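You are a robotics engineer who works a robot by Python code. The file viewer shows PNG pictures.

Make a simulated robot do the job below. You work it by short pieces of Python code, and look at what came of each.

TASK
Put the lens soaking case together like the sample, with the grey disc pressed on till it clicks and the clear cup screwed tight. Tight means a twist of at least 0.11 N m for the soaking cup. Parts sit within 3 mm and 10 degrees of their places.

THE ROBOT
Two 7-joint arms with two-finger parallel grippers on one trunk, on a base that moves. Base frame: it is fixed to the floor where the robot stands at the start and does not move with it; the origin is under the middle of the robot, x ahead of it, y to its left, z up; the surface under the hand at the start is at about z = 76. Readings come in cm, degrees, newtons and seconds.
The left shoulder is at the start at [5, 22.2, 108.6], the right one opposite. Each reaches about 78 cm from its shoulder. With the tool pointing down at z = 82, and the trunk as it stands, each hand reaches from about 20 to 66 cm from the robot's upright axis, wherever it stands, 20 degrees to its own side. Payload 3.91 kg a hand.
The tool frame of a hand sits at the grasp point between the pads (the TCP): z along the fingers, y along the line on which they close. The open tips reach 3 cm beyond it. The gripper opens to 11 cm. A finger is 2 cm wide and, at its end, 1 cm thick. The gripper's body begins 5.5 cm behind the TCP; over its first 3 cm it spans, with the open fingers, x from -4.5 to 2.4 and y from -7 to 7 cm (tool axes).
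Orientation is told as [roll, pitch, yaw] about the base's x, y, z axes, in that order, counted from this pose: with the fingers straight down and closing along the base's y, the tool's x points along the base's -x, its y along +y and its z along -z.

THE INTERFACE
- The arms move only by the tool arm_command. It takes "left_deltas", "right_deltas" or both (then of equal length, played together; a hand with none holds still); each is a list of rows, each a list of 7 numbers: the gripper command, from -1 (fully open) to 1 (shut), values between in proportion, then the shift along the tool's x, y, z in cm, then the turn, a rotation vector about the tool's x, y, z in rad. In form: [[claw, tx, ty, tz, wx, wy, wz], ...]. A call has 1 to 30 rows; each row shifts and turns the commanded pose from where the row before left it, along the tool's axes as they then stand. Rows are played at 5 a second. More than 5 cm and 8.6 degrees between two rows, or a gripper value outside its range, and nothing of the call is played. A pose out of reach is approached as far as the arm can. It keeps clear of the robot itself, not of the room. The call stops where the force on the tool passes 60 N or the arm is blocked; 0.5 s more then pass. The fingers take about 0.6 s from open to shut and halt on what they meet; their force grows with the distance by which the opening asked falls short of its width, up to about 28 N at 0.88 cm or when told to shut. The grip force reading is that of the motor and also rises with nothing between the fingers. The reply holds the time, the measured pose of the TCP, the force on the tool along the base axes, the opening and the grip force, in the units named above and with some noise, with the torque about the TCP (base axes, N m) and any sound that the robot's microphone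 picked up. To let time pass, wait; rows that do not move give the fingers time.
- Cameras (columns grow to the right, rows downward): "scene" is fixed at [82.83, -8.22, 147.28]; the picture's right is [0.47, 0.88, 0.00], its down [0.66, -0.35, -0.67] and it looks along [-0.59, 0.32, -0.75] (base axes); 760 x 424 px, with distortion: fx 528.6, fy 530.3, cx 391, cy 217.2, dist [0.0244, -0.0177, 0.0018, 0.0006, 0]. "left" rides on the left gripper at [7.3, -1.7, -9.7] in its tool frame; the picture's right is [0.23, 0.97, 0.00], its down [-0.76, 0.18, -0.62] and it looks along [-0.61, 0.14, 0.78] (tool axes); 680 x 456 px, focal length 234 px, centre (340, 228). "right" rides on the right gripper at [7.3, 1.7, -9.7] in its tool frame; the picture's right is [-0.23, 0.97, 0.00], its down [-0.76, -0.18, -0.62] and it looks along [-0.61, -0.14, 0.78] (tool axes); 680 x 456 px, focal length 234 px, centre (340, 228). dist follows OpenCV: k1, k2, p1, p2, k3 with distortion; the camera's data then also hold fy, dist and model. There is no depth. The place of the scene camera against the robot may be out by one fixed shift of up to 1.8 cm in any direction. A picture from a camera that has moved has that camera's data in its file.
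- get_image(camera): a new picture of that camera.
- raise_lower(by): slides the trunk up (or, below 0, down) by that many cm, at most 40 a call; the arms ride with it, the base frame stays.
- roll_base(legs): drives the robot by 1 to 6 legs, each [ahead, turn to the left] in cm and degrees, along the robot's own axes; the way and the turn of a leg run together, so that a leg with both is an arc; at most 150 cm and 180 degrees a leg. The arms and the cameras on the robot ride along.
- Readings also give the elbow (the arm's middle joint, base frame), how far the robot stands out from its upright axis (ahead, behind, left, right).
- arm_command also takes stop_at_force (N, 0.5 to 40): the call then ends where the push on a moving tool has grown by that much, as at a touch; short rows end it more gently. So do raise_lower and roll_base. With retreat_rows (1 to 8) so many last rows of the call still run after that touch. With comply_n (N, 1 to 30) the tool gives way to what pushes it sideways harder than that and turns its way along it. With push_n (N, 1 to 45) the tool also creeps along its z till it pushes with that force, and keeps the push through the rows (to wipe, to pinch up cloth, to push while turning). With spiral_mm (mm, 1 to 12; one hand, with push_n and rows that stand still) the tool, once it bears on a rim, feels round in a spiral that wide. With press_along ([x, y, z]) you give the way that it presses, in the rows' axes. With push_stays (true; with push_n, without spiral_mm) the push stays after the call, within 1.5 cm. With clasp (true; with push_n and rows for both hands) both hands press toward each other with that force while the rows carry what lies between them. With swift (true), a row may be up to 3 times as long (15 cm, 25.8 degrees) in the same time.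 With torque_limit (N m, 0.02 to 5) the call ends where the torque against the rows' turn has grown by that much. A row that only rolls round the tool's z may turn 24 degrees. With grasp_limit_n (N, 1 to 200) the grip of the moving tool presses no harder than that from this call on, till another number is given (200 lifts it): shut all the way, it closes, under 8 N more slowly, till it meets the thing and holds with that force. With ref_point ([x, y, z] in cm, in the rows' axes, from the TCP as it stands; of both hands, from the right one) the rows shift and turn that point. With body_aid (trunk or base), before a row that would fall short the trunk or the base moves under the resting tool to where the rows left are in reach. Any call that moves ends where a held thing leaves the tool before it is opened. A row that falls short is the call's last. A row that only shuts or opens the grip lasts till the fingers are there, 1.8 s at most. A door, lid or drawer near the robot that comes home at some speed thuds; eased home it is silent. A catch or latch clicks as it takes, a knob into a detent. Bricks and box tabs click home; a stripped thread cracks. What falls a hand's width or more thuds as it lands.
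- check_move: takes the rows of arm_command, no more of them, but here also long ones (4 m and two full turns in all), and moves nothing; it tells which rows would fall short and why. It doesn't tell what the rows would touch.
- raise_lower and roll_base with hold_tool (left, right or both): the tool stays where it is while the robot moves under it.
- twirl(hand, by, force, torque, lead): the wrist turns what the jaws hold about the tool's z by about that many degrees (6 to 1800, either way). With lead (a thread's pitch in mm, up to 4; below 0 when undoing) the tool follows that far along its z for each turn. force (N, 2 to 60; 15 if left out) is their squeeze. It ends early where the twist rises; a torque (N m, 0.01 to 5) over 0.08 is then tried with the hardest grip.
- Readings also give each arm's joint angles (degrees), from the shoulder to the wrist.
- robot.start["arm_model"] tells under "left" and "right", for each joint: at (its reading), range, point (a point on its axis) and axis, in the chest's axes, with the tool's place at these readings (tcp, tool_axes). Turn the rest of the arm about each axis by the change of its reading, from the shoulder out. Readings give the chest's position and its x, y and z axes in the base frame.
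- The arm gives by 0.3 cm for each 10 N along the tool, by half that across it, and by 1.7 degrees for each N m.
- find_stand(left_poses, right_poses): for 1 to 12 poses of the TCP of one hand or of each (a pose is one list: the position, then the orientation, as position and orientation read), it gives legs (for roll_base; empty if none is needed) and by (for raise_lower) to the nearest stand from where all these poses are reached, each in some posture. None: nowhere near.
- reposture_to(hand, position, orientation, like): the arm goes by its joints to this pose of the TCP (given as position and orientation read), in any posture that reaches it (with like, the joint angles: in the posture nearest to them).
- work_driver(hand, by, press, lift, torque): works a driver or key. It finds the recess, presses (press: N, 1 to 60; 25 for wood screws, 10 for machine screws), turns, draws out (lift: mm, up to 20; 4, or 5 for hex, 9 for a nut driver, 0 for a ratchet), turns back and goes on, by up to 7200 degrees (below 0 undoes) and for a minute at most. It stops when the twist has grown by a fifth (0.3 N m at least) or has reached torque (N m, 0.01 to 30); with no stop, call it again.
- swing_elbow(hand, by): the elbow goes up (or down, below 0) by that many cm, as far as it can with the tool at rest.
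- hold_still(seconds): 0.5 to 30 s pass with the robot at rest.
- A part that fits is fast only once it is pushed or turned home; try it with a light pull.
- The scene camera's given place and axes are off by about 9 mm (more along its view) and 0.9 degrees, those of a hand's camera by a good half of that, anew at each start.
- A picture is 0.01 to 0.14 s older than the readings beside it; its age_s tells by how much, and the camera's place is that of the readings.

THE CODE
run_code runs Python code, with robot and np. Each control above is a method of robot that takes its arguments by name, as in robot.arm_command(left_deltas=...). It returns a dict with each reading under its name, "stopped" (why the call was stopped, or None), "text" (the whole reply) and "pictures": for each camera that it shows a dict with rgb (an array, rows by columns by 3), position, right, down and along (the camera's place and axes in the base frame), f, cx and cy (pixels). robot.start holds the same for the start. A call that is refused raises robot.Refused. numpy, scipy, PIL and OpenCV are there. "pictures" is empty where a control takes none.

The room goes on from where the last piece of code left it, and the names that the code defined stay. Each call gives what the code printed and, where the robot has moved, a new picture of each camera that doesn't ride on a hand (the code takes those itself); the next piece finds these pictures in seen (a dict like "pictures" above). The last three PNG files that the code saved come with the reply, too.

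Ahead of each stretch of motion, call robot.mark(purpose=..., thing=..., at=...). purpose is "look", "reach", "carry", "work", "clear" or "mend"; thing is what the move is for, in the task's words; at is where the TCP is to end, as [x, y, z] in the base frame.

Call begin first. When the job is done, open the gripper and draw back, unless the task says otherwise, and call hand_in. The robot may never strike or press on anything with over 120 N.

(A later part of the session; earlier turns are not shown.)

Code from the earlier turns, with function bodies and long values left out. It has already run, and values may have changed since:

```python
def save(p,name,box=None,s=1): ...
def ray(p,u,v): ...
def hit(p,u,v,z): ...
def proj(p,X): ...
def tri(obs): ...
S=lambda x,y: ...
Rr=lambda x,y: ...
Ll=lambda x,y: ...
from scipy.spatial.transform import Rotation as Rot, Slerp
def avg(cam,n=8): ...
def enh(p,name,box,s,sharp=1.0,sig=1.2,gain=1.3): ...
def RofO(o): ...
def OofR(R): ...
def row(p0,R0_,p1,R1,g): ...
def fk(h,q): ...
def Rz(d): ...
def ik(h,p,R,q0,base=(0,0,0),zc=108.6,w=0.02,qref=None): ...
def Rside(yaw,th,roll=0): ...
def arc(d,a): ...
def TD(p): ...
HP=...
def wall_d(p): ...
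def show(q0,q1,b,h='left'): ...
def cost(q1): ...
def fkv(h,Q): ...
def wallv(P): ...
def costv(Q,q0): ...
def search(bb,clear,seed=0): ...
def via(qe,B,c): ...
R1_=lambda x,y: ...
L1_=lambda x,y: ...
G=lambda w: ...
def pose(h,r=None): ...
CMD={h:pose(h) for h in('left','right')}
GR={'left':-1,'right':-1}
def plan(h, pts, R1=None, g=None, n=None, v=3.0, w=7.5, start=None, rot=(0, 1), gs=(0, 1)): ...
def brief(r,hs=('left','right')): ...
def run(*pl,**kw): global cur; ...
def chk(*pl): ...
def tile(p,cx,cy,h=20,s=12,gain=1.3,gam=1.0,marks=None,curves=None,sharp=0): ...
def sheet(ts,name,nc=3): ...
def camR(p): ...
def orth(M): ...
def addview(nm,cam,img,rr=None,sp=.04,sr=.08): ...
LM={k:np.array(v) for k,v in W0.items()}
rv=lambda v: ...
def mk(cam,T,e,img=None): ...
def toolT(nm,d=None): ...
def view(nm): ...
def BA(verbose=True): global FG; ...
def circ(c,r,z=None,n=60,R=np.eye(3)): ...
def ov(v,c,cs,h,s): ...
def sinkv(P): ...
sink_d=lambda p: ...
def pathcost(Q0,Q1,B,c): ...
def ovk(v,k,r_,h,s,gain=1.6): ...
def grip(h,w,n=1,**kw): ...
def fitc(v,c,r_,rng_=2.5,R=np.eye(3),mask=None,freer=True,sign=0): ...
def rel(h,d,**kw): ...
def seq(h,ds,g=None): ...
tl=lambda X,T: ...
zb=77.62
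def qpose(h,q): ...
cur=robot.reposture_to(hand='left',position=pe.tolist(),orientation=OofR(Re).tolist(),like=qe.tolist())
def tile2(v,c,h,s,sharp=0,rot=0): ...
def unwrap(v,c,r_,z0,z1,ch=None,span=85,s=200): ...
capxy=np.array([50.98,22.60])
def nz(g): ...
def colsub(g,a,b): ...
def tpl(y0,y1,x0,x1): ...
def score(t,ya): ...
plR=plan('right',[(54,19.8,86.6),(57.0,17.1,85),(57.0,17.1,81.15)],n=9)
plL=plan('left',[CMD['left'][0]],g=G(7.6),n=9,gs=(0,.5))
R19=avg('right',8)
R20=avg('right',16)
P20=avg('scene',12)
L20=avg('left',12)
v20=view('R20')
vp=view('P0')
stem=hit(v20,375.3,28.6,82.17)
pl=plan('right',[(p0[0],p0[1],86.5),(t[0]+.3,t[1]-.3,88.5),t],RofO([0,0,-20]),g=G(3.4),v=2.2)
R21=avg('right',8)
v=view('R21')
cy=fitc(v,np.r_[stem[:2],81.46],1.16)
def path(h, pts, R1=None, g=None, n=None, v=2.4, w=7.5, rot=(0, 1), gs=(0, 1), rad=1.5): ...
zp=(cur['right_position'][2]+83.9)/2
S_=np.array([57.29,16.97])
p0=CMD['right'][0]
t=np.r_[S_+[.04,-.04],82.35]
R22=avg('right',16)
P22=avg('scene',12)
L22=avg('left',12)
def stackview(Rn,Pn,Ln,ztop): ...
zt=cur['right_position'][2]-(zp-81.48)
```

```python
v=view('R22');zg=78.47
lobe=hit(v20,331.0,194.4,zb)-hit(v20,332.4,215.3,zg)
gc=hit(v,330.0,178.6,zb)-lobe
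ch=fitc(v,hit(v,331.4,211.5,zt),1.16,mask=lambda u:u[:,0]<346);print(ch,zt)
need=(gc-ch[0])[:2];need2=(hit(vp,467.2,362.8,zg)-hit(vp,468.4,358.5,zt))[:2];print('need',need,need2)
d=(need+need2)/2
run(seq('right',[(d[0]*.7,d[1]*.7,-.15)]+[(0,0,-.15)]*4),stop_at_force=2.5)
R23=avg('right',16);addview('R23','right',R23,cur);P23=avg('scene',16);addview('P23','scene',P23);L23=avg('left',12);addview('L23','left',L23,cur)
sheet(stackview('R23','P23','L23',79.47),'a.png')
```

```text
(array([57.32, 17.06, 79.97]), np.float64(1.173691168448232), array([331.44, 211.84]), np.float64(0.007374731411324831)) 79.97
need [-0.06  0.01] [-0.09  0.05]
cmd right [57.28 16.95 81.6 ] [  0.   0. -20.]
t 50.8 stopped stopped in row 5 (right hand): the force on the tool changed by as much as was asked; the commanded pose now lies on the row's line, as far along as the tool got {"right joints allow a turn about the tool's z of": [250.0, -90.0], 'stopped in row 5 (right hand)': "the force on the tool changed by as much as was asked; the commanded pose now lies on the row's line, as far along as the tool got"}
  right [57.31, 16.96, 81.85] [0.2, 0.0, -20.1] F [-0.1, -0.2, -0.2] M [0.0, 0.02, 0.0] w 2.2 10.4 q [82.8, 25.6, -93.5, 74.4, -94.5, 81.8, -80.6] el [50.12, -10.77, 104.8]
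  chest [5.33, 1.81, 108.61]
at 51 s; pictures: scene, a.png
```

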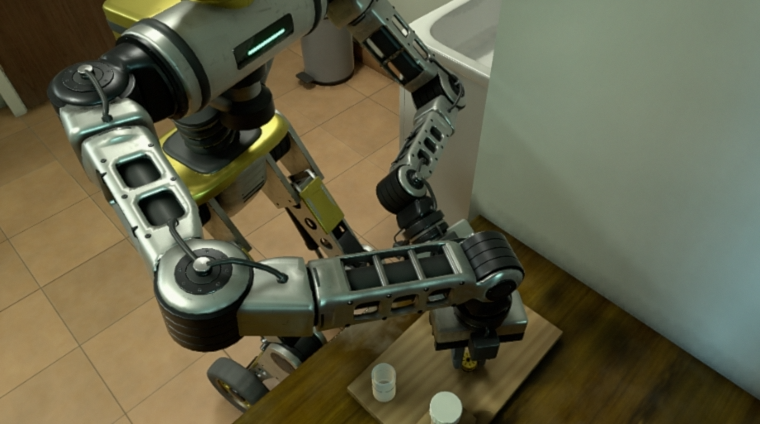

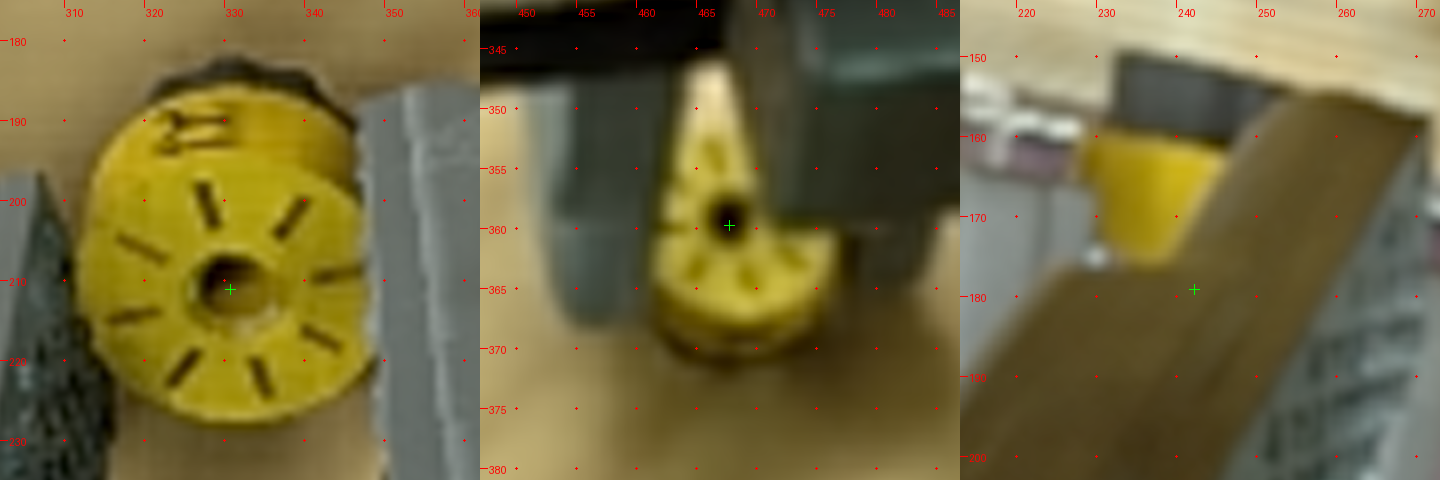

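```python
v=view('R23');print('offset yellow-grey',hit(v,331.4,211.7,79.44)-(hit(v,331,182.0,zb)-lobe),hit(vp,467.7,359.4,79.45)-hit(vp,467.2,362.8,78.45))
grip('right',3.4)
R24=avg('right',16);addview('R24','right',R24,cur);P24=avg('scene',16);addview('P24','scene',P24);L24=avg('left',12);addview('L24','left',L24,cur)
v=view('R24');cb=fitc(v,np.r_[51.08,22.62,80.47],1.16,rng_=4);print('blue',cb)
robot.mark(purpose='mend',thing='blue basket',at=[51.05,22.6,82.9])
p0=CMD['right'][0];t=np.array([51.03,22.6,82.92])
pl=path('right',[(p0[0],p0[1],86.3),(t[0],t[1],86.3),t],RofO([0,0,-20]),v=2.0,rad=[(3,3),(2.5,1.5)]);chk(pl);run(pl)
R25=avg('right',8);addview('R25','right',R25,cur);v=view('R25');P25=avg('scene',16);addview('P25','scene',P25)
cy=fitc(v,np.r_[stem[:2],80.47],1.16);print(cy,tl(cy[0],toolT('R25')))
sheet(stackview('R24','P24','L24',79.45)+[tile(v,332,200,40,6,curves=[proj(v,circ(cy[0],cy[1]))]),tile(view('P25'),467,361,20,12,marks=proj(vp,np.r_[S_,79.45]))],'a.png')
```

```text
offset yellow-grey [ 0.03 -0.08  0.97] [-0.02 -0.02  1.  ]
cmd right [57.31 16.96 81.85] [  0.2   0.  -20.1]
t 51.3 stopped None {'left_mean force': [0.22, 0.2, -0.18], 'right_mean force': [-0.4, 0.01, 0.19], "right joints allow a turn about the tool's z of": [250.0, -90.0]}
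  right [57.3, 16.96, 81.85] [0.2, 0.1, -20.1] F [0.3, 0.3, -0.6] M [-0.02, 0.02, -0.03] w 3.41 0.1 q [82.8, 25.6, -93.5, 74.4, -94.5, 81.8, -80.6] el [50.12, -10.77, 104.8]
  chest [5.33, 1.81, 108.61]
blue (array([51.11, 22.57, 80.47]), np.float64(1.1710415904835276), array([363.59,  25.54]), np.float64(0.003229361081595661))
every row is in reach
cmd right [51.03 22.6  82.92] [  0.   0. -20.]
t 53.7 stopped None {"right joints allow a turn about the tool's z of": [240.0, -100.0]}
  right [50.78, 22.52, 82.86] [0.1, 0.0, -20.1] F [0.2, 0.6, -0.2] M [0.0, 0.0, -0.02] w 3.41 0.1 q [83.5, 16.6, -93.2, 76.4, -94.8, 83.6, -69.7] el [48.89, -6.21, 105.25]
  chest [5.33, 1.81, 108.61]
(array([50.9 , 22.64, 80.47]), np.float64(1.1567994737478502), array([333.73, 211.86]), np.float64(0.016404889637232745)) [-0.07  0.15  2.39]
at 54 s; pictures: scene, a.png
```

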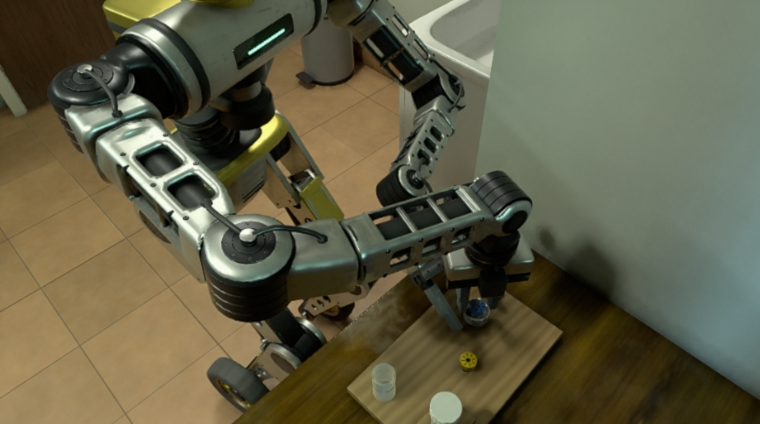

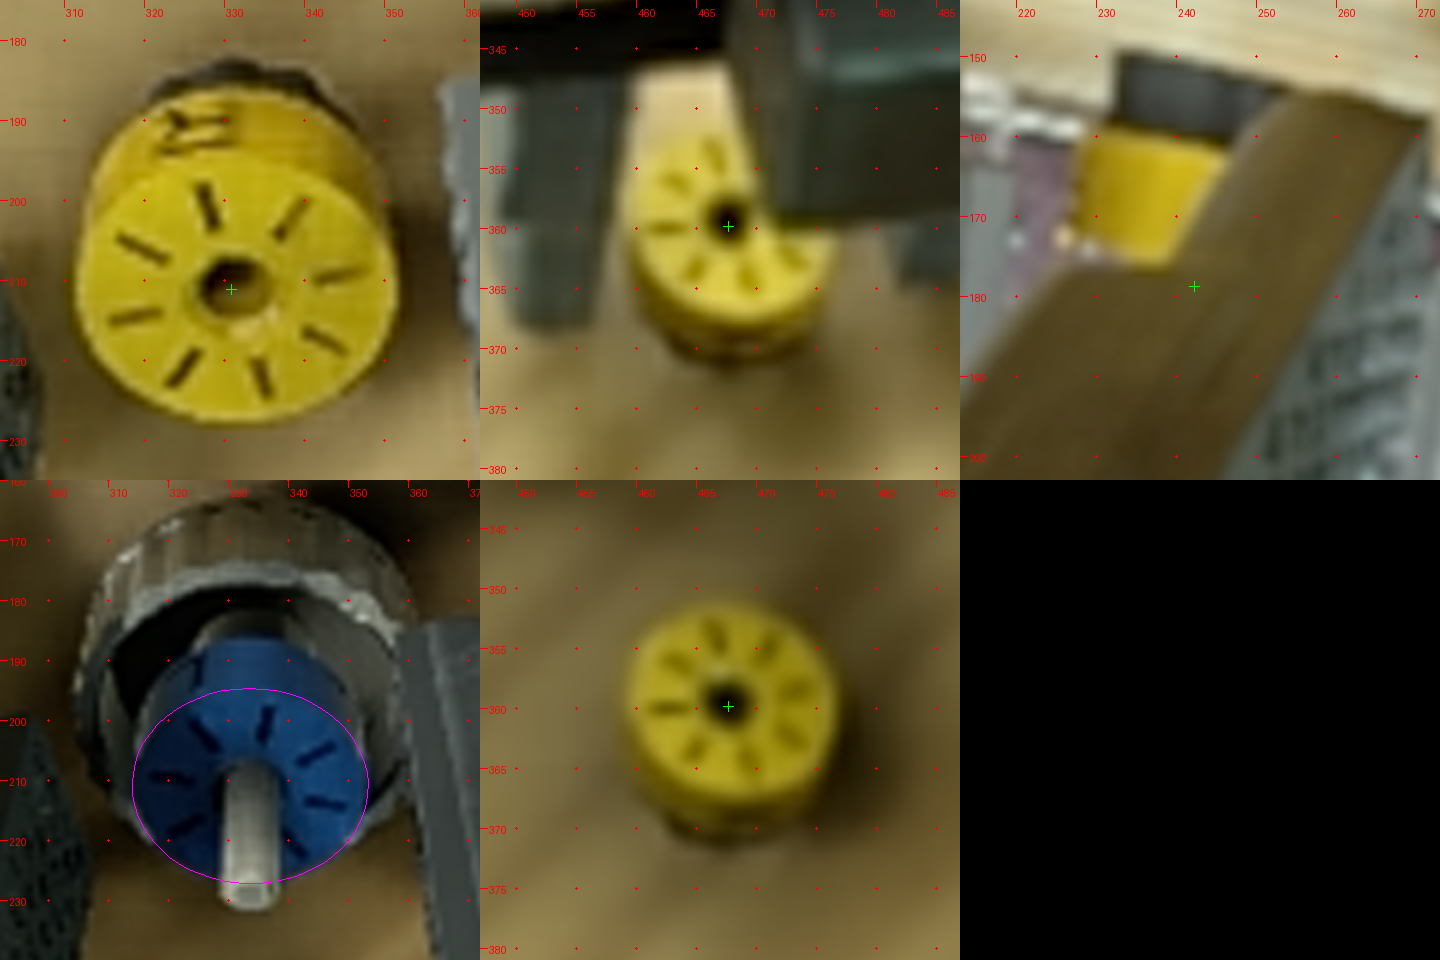

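```python
grip('right',None,grasp_limit_n=12);zp=(cur['right_position'][2]+82.88)/2
assert 2.0<cur['right_gripper_width']<2.5
p0=CMD['right'][0];t=np.r_[S_+[.02,0],83.3]
robot.mark(purpose='mend',thing='blue basket',at=[t[0],t[1],82.85])
run(path('right',[(p0[0],p0[1],87.2),(t[0],t[1],87.2),t],v=1.9,rad=[(1.1,3),(3,3)]))
R26=avg('right',16);addview('R26','right',R26,cur);P26=avg('scene',16);addview('P26','scene',P26);L26=avg('left',12);addview('L26','left',L26,cur)
zt=cur['right_position'][2]-(zp-80.47);v=view('R26')
ch=fitc(v,hit(v,331.6,211.8,zt),1.16,mask=lambda u:u[:,0]<346);print(ch)
yb=fitc(v,np.r_[S_,78.45],1.16,mask=lambda u:u[:,1]<186,freer=False);print('yellow bottom',yb,'need',yb[0]-ch[0])
v24=view('R24');print('ref',fitc(v24,np.r_[S_,78.45],1.16,mask=lambda u:u[:,1]<197,freer=False)[0]-fitc(v24,np.r_[S_,79.45],1.16)[0])
sheet(stackview('R26','P26','L26',zt)+[tile(v,332,195,30,8,1.6,.8,curves=[proj(v,circ(yb[0],1.16)),proj(v,circ(ch[0],1.16)),proj(v,circ(ch[0],1.16,zt-1))])],'a.png',2)
```

```text
cmd right [51.03 22.6  82.92] [  0.   0. -20.]
t 55.1 stopped None {'left_mean force': [0.16, -0.06, 0.06], 'right_mean force': [0.24, -0.14, 0.03], "right joints allow a turn about the tool's z of": [240.0, -100.0]}
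  right [50.89, 22.46, 82.98] [0.1, 0.0, -20.1] F [0.4, 0.2, 0.8] M [0.02, 0.01, -0.04] w 2.24 10.1 q [83.6, 16.7, -93.1, 76.5, -94.8, 83.7, -69.7] el [48.99, -6.06, 105.19]
  chest [5.33, 1.81, 108.61]
cmd right [57.31 16.97 83.3 ] [  0.   0. -20.]
t 57.5 stopped None {"right joints allow a turn about the tool's z of": [250.0, -90.0]}
  right [57.39, 16.93, 83.38] [0.0, 0.0, -19.9] F [0.1, 0.3, 0.0] M [0.0, 0.01, -0.01] w 2.24 10.1 q [83.7, 26.0, -92.2, 74.8, -94.2, 83.7, -80.8] el [50.25, -10.78, 105.54]
  chest [5.33, 1.81, 108.61]
(array([57.49, 16.94, 80.92]), np.float64(1.1463341799374975), array([332.18, 211.79]), np.float64(0.008751031739832937))
yellow bottom (array([57.29, 16.95, 78.45]), np.float64(1.16), array([331.08, 188.78]), np.float64(0.00728951124244559)) need [-0.2   0.01 -2.47]
ref [-0.02  0.01 -1.  ]
at 57 s; pictures: scene, a.png
```

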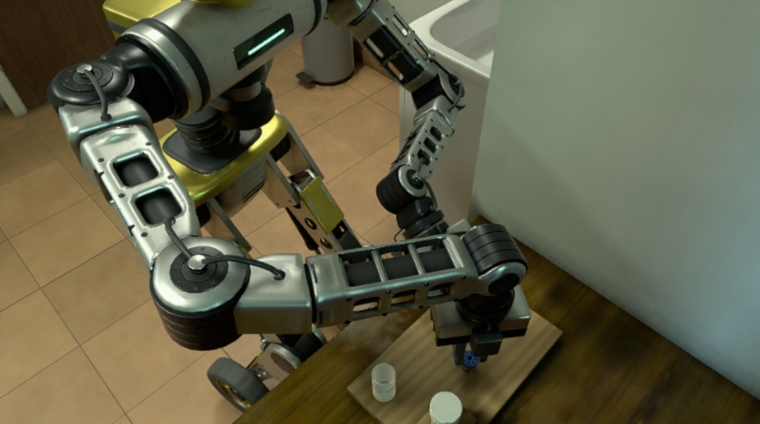

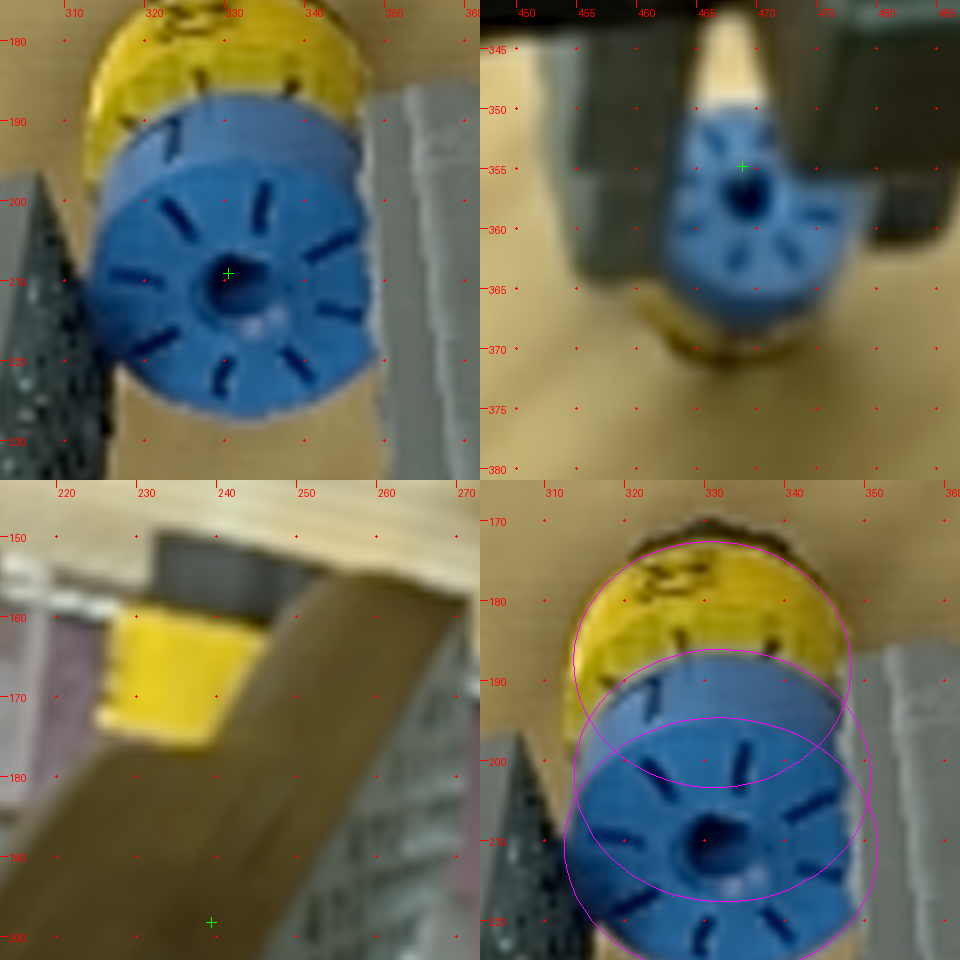

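```python
print(tri([(v,*ch[2]),(vp,469.2,357.2)]))
run(seq('right',[(-.14,.03,-.1),(-.09,.02,-.1)]))
def meas_blue(k):
    global zt,ch,yb
    Rn,Pn,Ln='R%d'%k,'P%d'%k,'L%d'%k
    addview(Rn,'right',avg('right',16),cur);addview(Pn,'scene',avg('scene',16));addview(Ln,'left',avg('left',8),cur)
    zt=cur['right_position'][2]-(zp-80.45);v=view(Rn)
    ch=fitc(v,hit(v,332.1,211.8,zt),1.16,mask=lambda u:u[:,0]<346)
    yb=fitc(v,np.r_[S_,78.45],1.16,mask=lambda u:u[:,1]<186,freer=False);print('need',yb[0]-ch[0],zt)
    sheet(stackview(Rn,Pn,Ln,zt)[:2]+[tile(v,332,195,30,8,1.6,.8,curves=[proj(v,circ(yb[0],1.16)),proj(v,circ(ch[0],1.16))])],'a.png')
meas_blue(27)
```

```text
(array([57.56, 16.88, 80.79]), [0.01, 0.01])
cmd right [57.08 17.02 83.1 ] [  0.   0. -20.]
t 58.2 stopped None {"right joints allow a turn about the tool's z of": [250.0, -90.0]}
  right [57.12, 17.1, 83.12] [0.0, 0.0, -19.9] F [0.4, 0.0, 0.9] M [-0.04, 0.03, -0.01] w 2.24 10.1 q [83.5, 25.8, -92.3, 75.1, -94.3, 83.5, -80.3] el [50.15, -10.97, 105.52]
  chest [5.33, 1.81, 108.61]
need [ 0.03 -0.07 -2.19] 80.64
at 58 s; pictures: scene, a.png
```

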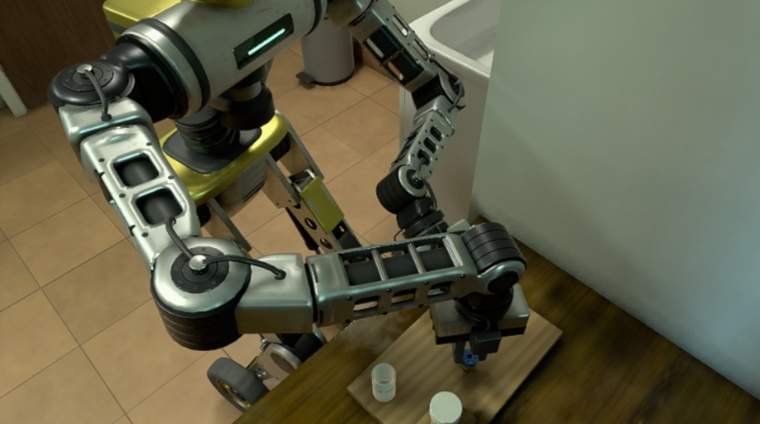

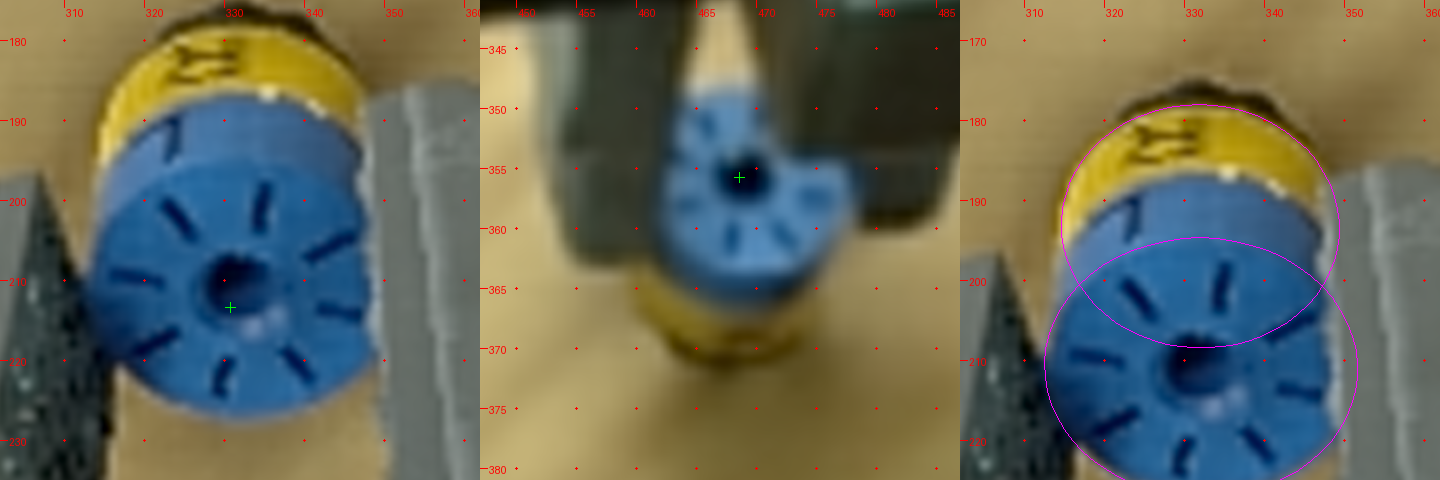

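```python
run(seq('right',[(0,-.03,-.13)]+[(0,0,-.13)]*3),stop_at_force=2.5)
meas_blue(28)
if np.linalg.norm((yb[0]-ch[0])[:2])<.11:
    grip('right',3.6)
    meas_blue(29)
```

```text
cmd right [57.08 16.99 82.58] [  0.   0. -20.]
t 59.3 stopped stopped in row 3 (right hand): the force on the tool changed by as much as was asked; the commanded pose now lies on the row's line, as far along as the tool got {"right joints allow a turn about the tool's z of": [250.0, -90.0], 'stopped in row 3 (right hand)': "the force on the tool changed by as much as was asked; the commanded pose now lies on the row's line, as far along as the tool got"}
  right [57.11, 17.08, 83.11] [0.1, 0.1, -20.0] F [0.7, 0.3, 1.1] M [-0.04, 0.01, -0.02] w 2.24 9.6 q [83.5, 25.8, -92.3, 75.1, -94.3, 83.5, -80.3] el [50.15, -10.97, 105.52]
  chest [5.33, 1.81, 108.61]
need [ 0.04 -0.06 -2.18] 80.63
cmd right [57.11 17.08 83.11] [  0.1   0.1 -20. ]
t 59.9 stopped None {'left_mean force': [-0.04, 0.03, 0.1], 'right_mean force': [0.15, -0.11, 0.47], "right joints allow a turn about the tool's z of": [250.0, -90.0]}
  right [57.11, 17.09, 83.11] [0.0, 0.1, -19.8] F [-0.5, -0.6, 0.2] M [0.01, 0.01, 0.01] w 3.62 0.2 q [83.5, 25.8, -92.3, 75.1, -94.3, 83.5, -80.3] el [50.15, -10.97, 105.52]
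  chest [5.33, 1.81, 108.61]
need [ 0.03 -0.05 -2.18] 80.63
at 60 s; pictures: scene, a.png
```

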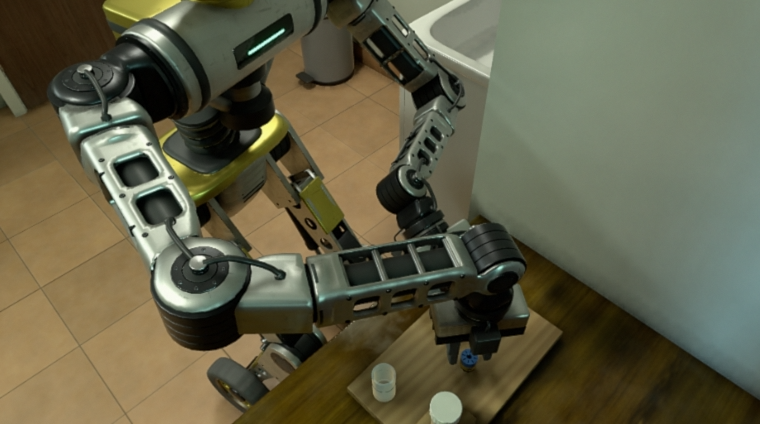

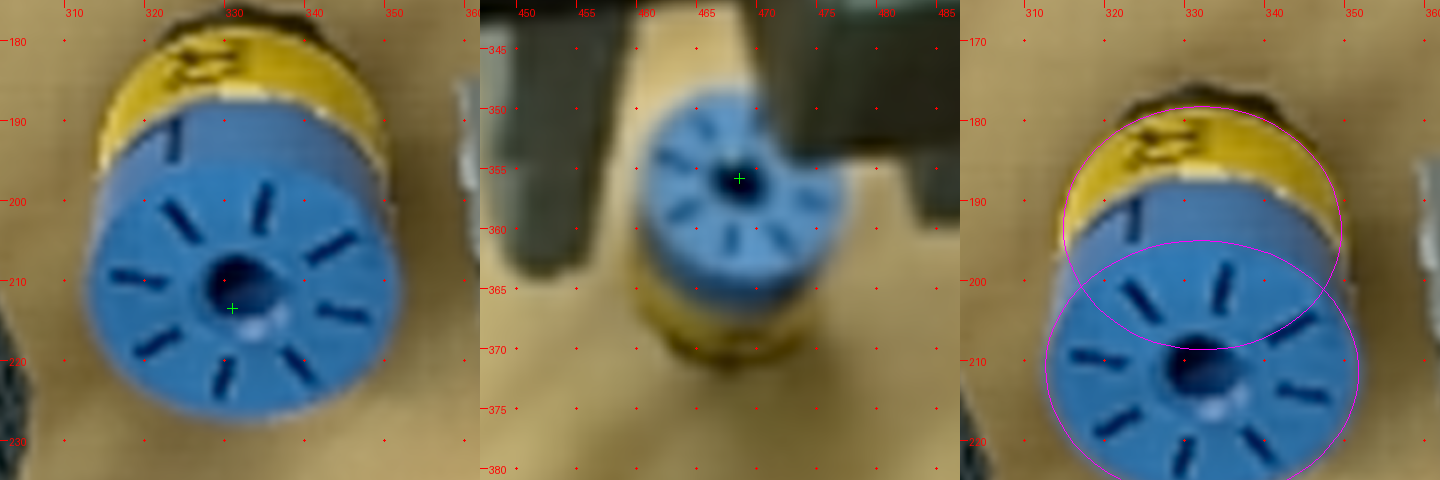

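```python
robot.mark(purpose='reach',thing='white lid of the lens soaking case',at=list(CMD['left'][0]))
grip('left',None,grasp_limit_n=18)
addview('R30','right',avg('right',12),cur);addview('L30','left',avg('left',12),cur);addview('P30','scene',avg('scene',12))
v=view('R30');vl=view('L30')
cs_=fitc(v,np.r_[51.0,22.6,79.46],.71,rng_=7,sign=1);print(cs_)
cs=[(1.88,zb),(1.88,79.15),(.7,79.46),(.2,82.17)]
sheet([ov(vl,np.r_[cs_[0][:2],80],cs,70,5),ov(v,np.r_[cs_[0][:2],79.46],cs,70,5)],'a.png')
TH=toolT('L30');capH=tl(np.r_[cs_[0][:2],zb],TH);print('cap top in left tool',capH)
def Rflip(s,y0=10,y1=5): return Rside(y0+(y1-y0)*s,30-60*s,180*s)
capW=np.array([52.5,19,92.]);tH=capW-Rflip(1)@capH;print(tH)
q=np.array(cur['left_joint angles']);bF=(5.33,1.81,30.1)
plL=path('left',[CMD['left'][0]+[0,0,7.5],tH],Rflip,n=30,rad=[(5,4)])
for i,(p,R) in enumerate(plL['tr']):
    q,e,pts=ik('left',p,R,q,bF);hp=p+HP@R.T
    if i%3==2: print(i,p.round(1),q.round(0),round(e,2),'minz',hp[:,2].round(0).min(),'cam',TD(hp[-1]).round(0),'wall %.1f sink %.1f'%(wallv(hp).min(),sinkv(pts[3])))
```

```text
cmd left [49.16 22.28 80.22] [  0. -60.  10.]
t 61.9 stopped None {'left_mean force': [-0.03, -0.07, 0.2], 'right_mean force': [0.05, 0.12, 0.04], "left joints allow a turn about the tool's z of": [310.0, -100.0]}
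  left [49.16, 22.3, 80.23] [-0.3, -60.0, 10.4] F [-0.6, 0.0, 0.2] M [-0.01, 0.02, 0.0] w 3.73 16.6 q [40.8, 16.4, -73.5, 103.0, -7.8, -65.8, 63.9] el [12.36, 38.93, 86.82]
  chest [5.33, 1.81, 108.61]
(array([51.06, 22.68, 79.46]), np.float64(0.7181456670736511), array([360.77,  32.74]), np.float64(0.006688806395881541))
cap top in left tool [1.29 0.04 2.98]
[50.56 18.87 89.39]
2 [49.2 22.3 80.6] [ 42.  17. -76. 104.  -9. -65.  61.] 0.0 minz 76.0 cam [-2. 15. 76.] wall 8.8 sink 14.7
5 [49.2 22.3 81.5] [ 46.  19. -82. 105. -15. -64.  53.] 0.0 minz 77.0 cam [-1. 12. 77.] wall 8.7 sink 13.9
8 [49.2 22.3 82.9] [ 51.  21. -90. 105. -24. -64.  41.] 0.0 minz 78.0 cam [ 1.  9. 79.] wall 8.5 sink 13.7
11 [49.2 22.2 84.2] [ 56.  21. -97. 104. -32. -66.  29.] 0.0 minz 78.0 cam [ 3.  7. 82.] wall 6.5 sink 14.2
14 [49.3 22.  85.5] [  60.   19. -104.  103.  -40.  -70.   16.] 0.0 minz 78.0 cam [ 3.  6. 85.] wall 6.0 sink 15.3
17 [49.5 21.5 86.7] [  64.   17. -110.  100.  -46.  -75.    1.] 0.01 minz 78.0 cam [ 3.  7. 89.] wall 7.1 sink 16.9
20 [49.8 20.8 87.8] [  67.   13. -115.   96.  -51.  -80.  -15.] 0.01 minz 79.0 cam [ 2. 10. 92.] wall 9.6 sink 18.7
23 [50.1 19.9 88.7] [  68.    9. -120.   91.  -55.  -86.  -32.] 0.01 minz 80.0 cam [ 0. 13. 93.] wall 10.7 sink 20.8
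26 [50.5 19.1 89.2] [  69.    5. -123.   86.  -57.  -90.  -45.] 0.0 minz 81.0 cam [-1. 17. 93.] wall 11.5 sink 22.4
29 [50.6 18.9 89.4] [  69.    3. -124.   84.  -57.  -92.  -50.] 0.0 minz 80.0 cam [-1. 18. 93.] wall 12.0 sink 23.0
at 62 s; pictures: scene, a.png
```

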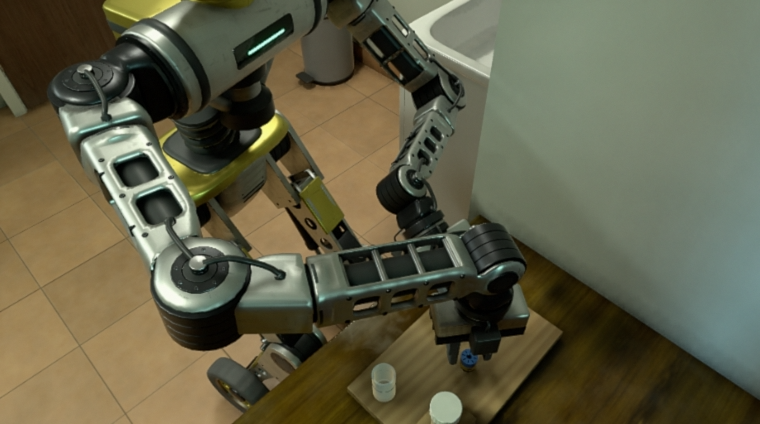

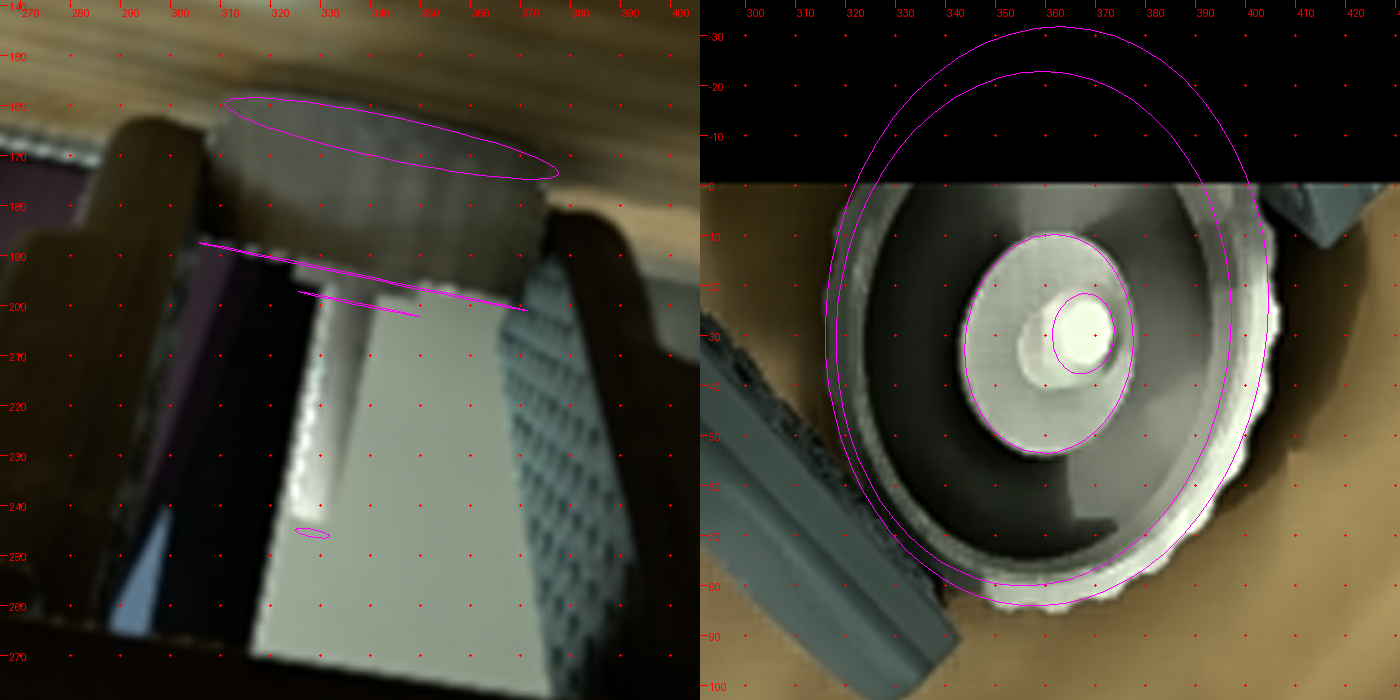

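```python
capW=np.array([52.5,19,95.5]);tH=capW-Rflip(1)@capH
robot.mark(purpose='carry',thing='white lid of the lens soaking case',at=tH.tolist())
def split(pl,k):
    return dict(pl,rows=pl['rows'][:k],end=pl['tr'][k-1],g=pl['rows'][k-1][0]),dict(pl,rows=pl['rows'][k:])
plL=path('left',[CMD['left'][0]+[0,0,10],tH],Rflip,n=38,rad=[(5,4)],rot=(.17,1))
p0=CMD['right'][0]
plR=path('right',[(p0[0],p0[1],102),(52.5,19,102)],RofO([0,0,-85]),g=G(5.4),n=24,rad=[(9,5)],rot=(.2,1),gs=(.15,.6))
plR['rows']+=[[plR['g'],0,0,0,0,0,0]]*14;plR['tr']+=[plR['tr'][-1]]*14
q=np.array(cur['left_joint angles']);HP2=np.vstack([HP[:8],[[0,y,3] for y in(-3.7,3.7)],HP[10:],[[0,0,-19],[0,0,0]]])
print('max turn',max(np.degrees(np.linalg.norm(x[4:])) for x in plL['rows']))
for i,(p,R) in enumerate(plL['tr']):
    q,e,pts=ik('left',p,R,q,bF);hp=p+HP2@R.T;hr=plR['tr'][i][0]+HP2@plR['tr'][i][1].T;tip=p+R@(capH+4.55*TH[1][2])
    if i%3==1: print(i,p.round(1),q.round(0),round(e,2),'minz',hp[:,2].round(0).min(),'wall %.1f sink %.1f'%(wallv(hp).min(),sinkv(pts[3])),'hands %.1f'%np.linalg.norm(np.vstack([hp,tip])[:,None]-hr,axis=2).min(),'wrist',TD(pts[5]).round(0))
chk(split(plL,30)[0],split(plR,30)[0])
```

```text
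max turn 7.611629013552545
1 [49.2 22.3 80.3] [ 41.  17. -73. 103.  -8. -66.  64.] 0.0 minz 77.0 wall 9.0 sink 15.1 hands 6.4 wrist [-5. 15. 90.]
4 [49.2 22.3 81. ] [ 41.  17. -73. 104.  -7. -67.  63.] 0.0 minz 77.0 wall 9.0 sink 15.1 hands 7.1 wrist [-5. 15. 90.]
7 [49.2 22.3 82.1] [ 42.  17. -73. 106.  -5. -69.  62.] 0.0 minz 78.0 wall 9.0 sink 15.1 hands 8.4 wrist [-5. 15. 92.]
10 [49.2 22.3 83.5] [ 46.  19. -78. 107.  -9. -68.  55.] 0.0 minz 79.0 wall 8.7 sink 14.2 hands 9.5 wrist [-5. 15. 92.]
13 [49.2 22.3 84.9] [ 51.  21. -85. 108. -16. -66.  43.] 0.0 minz 80.0 wall 9.0 sink 13.8 hands 9.3 wrist [-6. 15. 91.]
16 [49.2 22.2 86.3] [ 57.  21. -93. 108. -24. -67.  32.] 0.0 minz 80.0 wall 7.3 sink 14.2 hands 10.0 wrist [-7. 14. 90.]
19 [49.2 22.1 87.6] [  61.   21. -100.  108.  -32.  -69.   20.] 0.0 minz 81.0 wall 6.1 sink 15.2 hands 7.6 wrist [-7. 14. 89.]
22 [49.4 21.8 88.9] [  66.   19. -106.  106.  -38.  -73.    7.] 0.0 minz 81.0 wall 6.3 sink 16.7 hands 6.4 wrist [-7. 14. 88.]
25 [49.6 21.2 90.2] [  70.   16. -112.  103.  -44.  -78.   -8.] 0.01 minz 81.0 wall 8.0 sink 18.5 hands 6.2 wrist [-7. 15. 87.]
28 [49.9 20.5 91.3] [  73.   12. -117.  100.  -48.  -83.  -23.] 0.01 minz 82.0 wall 10.5 sink 20.6 hands 5.9 wrist [-6. 16. 86.]
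31 [50.2 19.7 92.2] [  75.    8. -122.   95.  -51.  -89.  -38.] 0.01 minz 84.0 wall 10.9 sink 22.6 hands 6.4 wrist [-5. 17. 84.]
34 [50.5 19.1 92.7] [  75.    5. -124.   92.  -52.  -92.  -48.] 0.0 minz 84.0 wall 11.6 sink 23.9 hands 6.5 wrist [-4. 17. 84.]
37 [50.6 18.9 92.9] [  76.    4. -125.   90.  -52.  -93.  -52.] 0.0 minz 83.0 wall 12.0 sink 24.4 hands 6.4 wrist [-4. 17. 83.]
every row is in reach
at 62 s; pictures: scene
```

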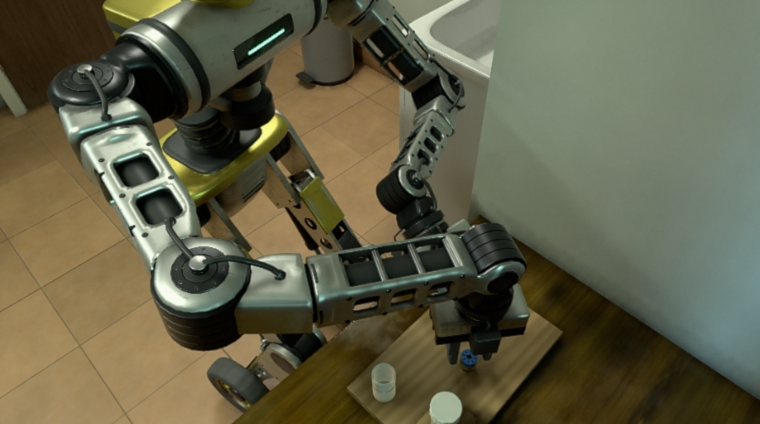

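```python
a1,a2=split(plL,14);b1_,b2_=split(plR,14)
run(a1,b1_)
el=np.array(cur['left_elbow']);print('elbow sink',sinkv(el),'wall',wallv(el))
if not cur['stopped'] and sinkv(el)>10 and wallv(el)>12:
    run(a2,b2_)
    el=np.array(cur['left_elbow']);print('elbow sink',sinkv(el),'wall',wallv(el))
def snap(k,n=12):
    addview('R%d'%k,'right',avg('right',n),cur);addview('P%d'%k,'scene',avg('scene',n));addview('L%d'%k,'left',avg('left',n),cur)
    return view('R%d'%k),view('L%d'%k),view('P%d'%k)
v,vl,vs=snap(31)
T=toolT('L31');ct=T[0]+T[1]@capH;ax=T[1]@TH[1][2];print('cap top',ct,'axis',ax)
def ovcap(v,ct,ax,h,s,gain=1.3):
    x=np.cross([0,1,0],ax);x/=np.linalg.norm(x);R=np.array([x,np.cross(ax,x),ax]).T
    return tile(v,*proj(v,ct+1.5*ax)[0],h,s,gain,.85,curves=[proj(v,circ(ct+d*ax,r_,R=R)) for r_,d in[(1.88,0),(1.88,1.53),(.7,1.84),(.18,4.52)]])
sheet([ovcap(v,ct,ax,60,5),ovcap(vl,ct,ax,60,5),ovcap(vs,ct,ax,60,5)],'a.png',2)
```

```text
cmd left [49.16 22.28 84.89] [ 60.96 -50.38 -57.84]
cmd right [56.95 17.15 96.05] [  0.03   0.06 -52.84]
t 65.2 stopped None {"left joints allow a turn about the tool's z of": [280.0, -140.0], "right joints allow a turn about the tool's z of": [220.0, -120.0]}
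  left [49.05, 22.31, 84.83] [61.1, -50.3, -58.0] F [-0.1, 0.0, 0.2] M [-0.01, 0.02, 0.01] w 3.73 16.1 q [51.2, 20.8, -85.0, 108.1, -16.4, -65.9, 43.1] el [13.44, 42.5, 91.17]
  right [56.98, 16.98, 96.12] [-0.2, 0.0, -52.4] F [-0.7, -0.2, 0.1] M [-0.02, 0.0, 0.01] w 5.23 0.2 q [95.4, 25.9, -86.4, 75.4, -86.6, 97.0, -47.5] el [50.21, -10.74, 111.26]
  chest [5.33, 1.81, 108.63]
elbow sink 13.61281309566836 wall 16.5486
cmd left [50.56 18.87 92.89] [180.  60.   5.]
cmd right [ 52.5  19.  102. ] [  0.   0. -85.]
t 70.4 stopped None {"left joints allow a turn about the tool's z of": [130.0, -230.0], "right joints allow a turn about the tool's z of": [180.0, -160.0]}
  left [50.58, 18.91, 92.98] [179.9, 59.7, 5.0] F [0.5, 0.7, -0.3] M [-0.01, 0.02, 0.04] w 3.73 16.2 q [74.4, 4.6, -122.9, 90.3, -54.0, -91.9, -52.6] el [22.77, 38.19, 99.59]
  right [52.43, 19.03, 101.91] [0.2, -0.3, -84.6] F [0.2, 0.0, 0.3] M [0.01, 0.0, 0.01] w 5.23 0.0 q [101.7, 21.8, -84.2, 78.1, -81.5, 102.3, -7.5] el [49.5, -9.11, 114.42]
  chest [5.33, 1.81, 108.6]
elbow sink 23.96503918796921 wall 8.91421
cap top [52.5  19.04 95.6 ] axis [ 0.01  0.   -1.  ]
at 70 s; pictures: scene, a.png
```

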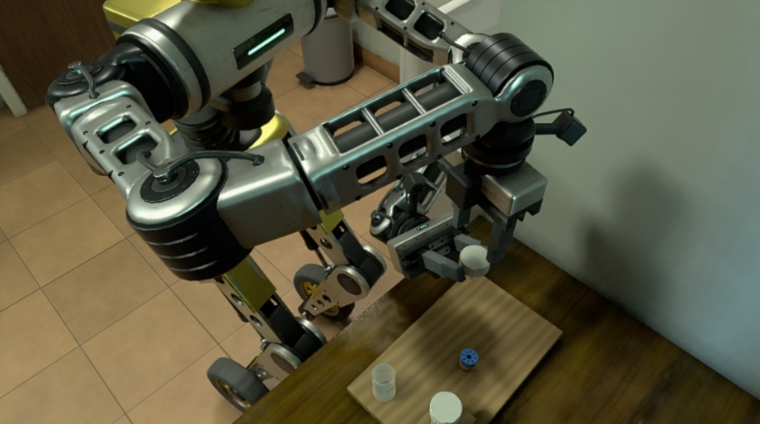

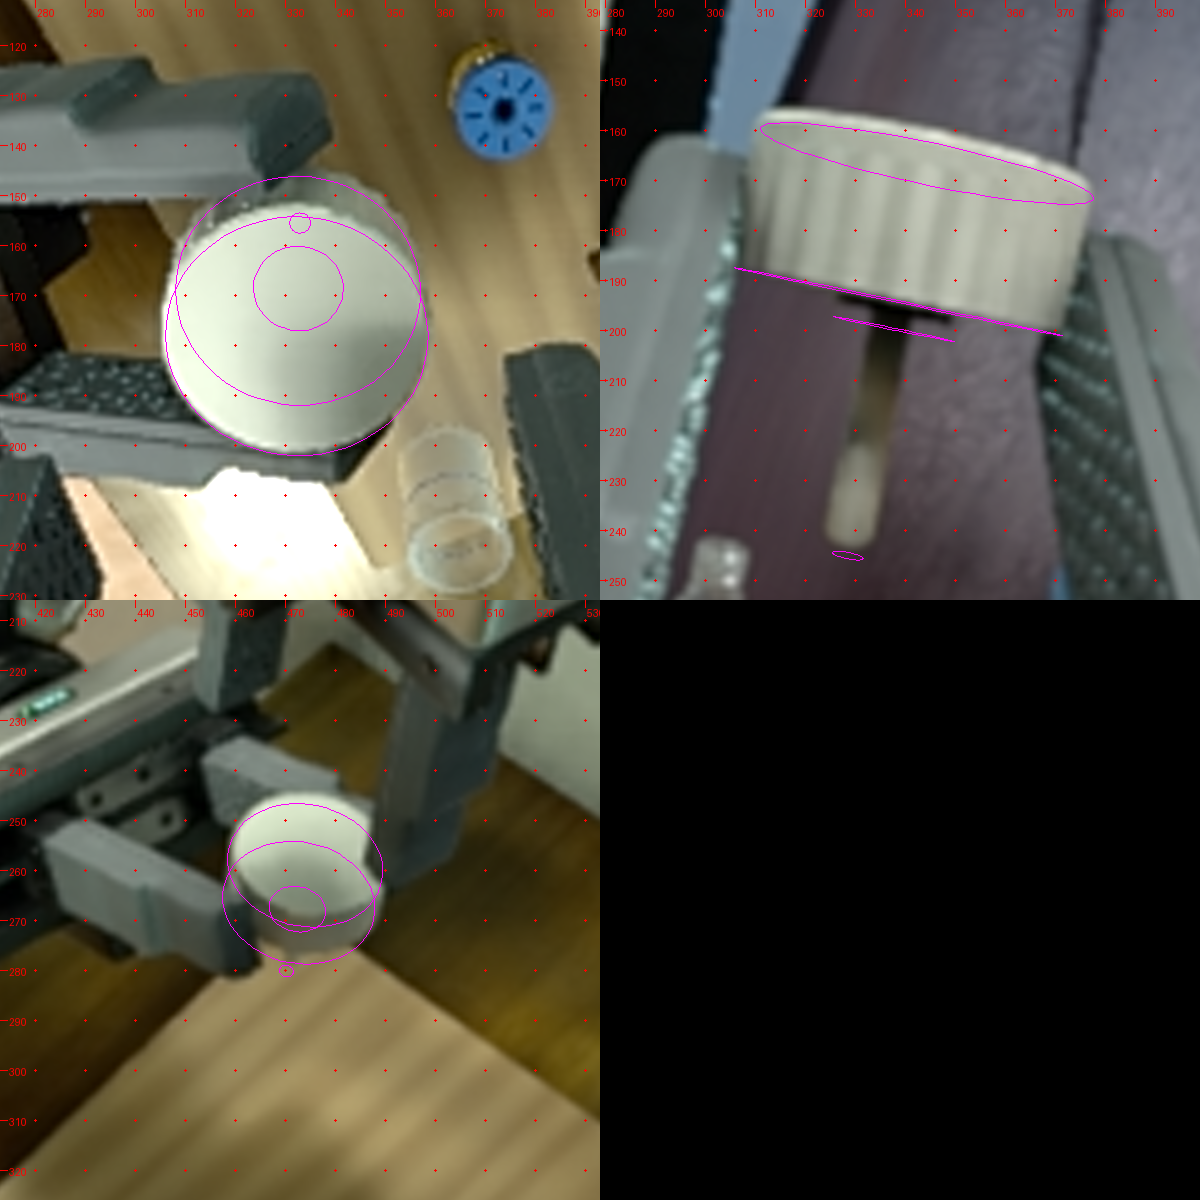

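```python
a_=fitc(v,ct,1.87,sign=1);b_=fitc(vs,ct+[-.1,.05,.1],1.87,sign=1);print(a_,b_,tri([(v,*a_[2]),(vs,*b_[2])]))
print('stack',fitc(v,np.r_[S_,80.45],1.16),fitc(vs,np.r_[S_,80.45],1.16))
robot.mark(purpose='reach',thing='white lid of the lens soaking case',at=[52.48,19.08,97.55])
run(plan('right',[(52.5,19.07,97.58)],v=1.1))
v,vl,vs=snap(32)
a_=fitc(v,ct+[0,0,.1],1.87,sign=1,mask=lambda u:u[:,0]<370);print(a_,tl(a_[0],toolT('R32')))
sheet([ovcap(v,a_[0],ax,60,5),ovcap(vl,a_[0],ax,60,5)],'a.png',2)
```

```text
(array([52.49, 19.16, 95.6 ]), np.float64(1.9147230006065799), array([332.08, 178.5 ]), np.float64(0.009016841572054624)) (array([52.31, 19.28, 95.7 ]), np.float64(1.8555036135991543), array([474.86, 256.48]), np.float64(0.014499271198521901)) (array([52.45, 19.23, 95.83]), [0.07, 0.07])
stack (array([57.37, 17.05, 80.45]), np.float64(1.1873160960994975), array([373.84, 133.32]), np.float64(0.01253097646682555)) (array([57.26, 17.05, 80.45]), np.float64(1.1832709369538383), array([468.86, 356.04]), np.float64(0.012827296204628302))
cmd right [52.5  19.07 97.58] [  0.   0. -85.]
t 72.0 stopped None {"right joints allow a turn about the tool's z of": [180.0, -160.0]}
  right [52.48, 19.09, 97.62] [0.2, -0.3, -84.6] F [0.4, -0.3, 0.4] M [-0.02, 0.05, -0.03] w 5.23 0.1 q [97.5, 22.9, -86.2, 80.8, -84.5, 98.0, -6.8] el [49.81, -9.26, 112.53]
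  chest [5.33, 1.82, 108.6]
(array([52.54, 19.19, 95.7 ]), np.float64(1.9082036018273127), array([331.46, 214.42]), np.float64(0.011649451191401372)) [0.1  0.06 1.92]
at 72 s; pictures: scene, a.png
```

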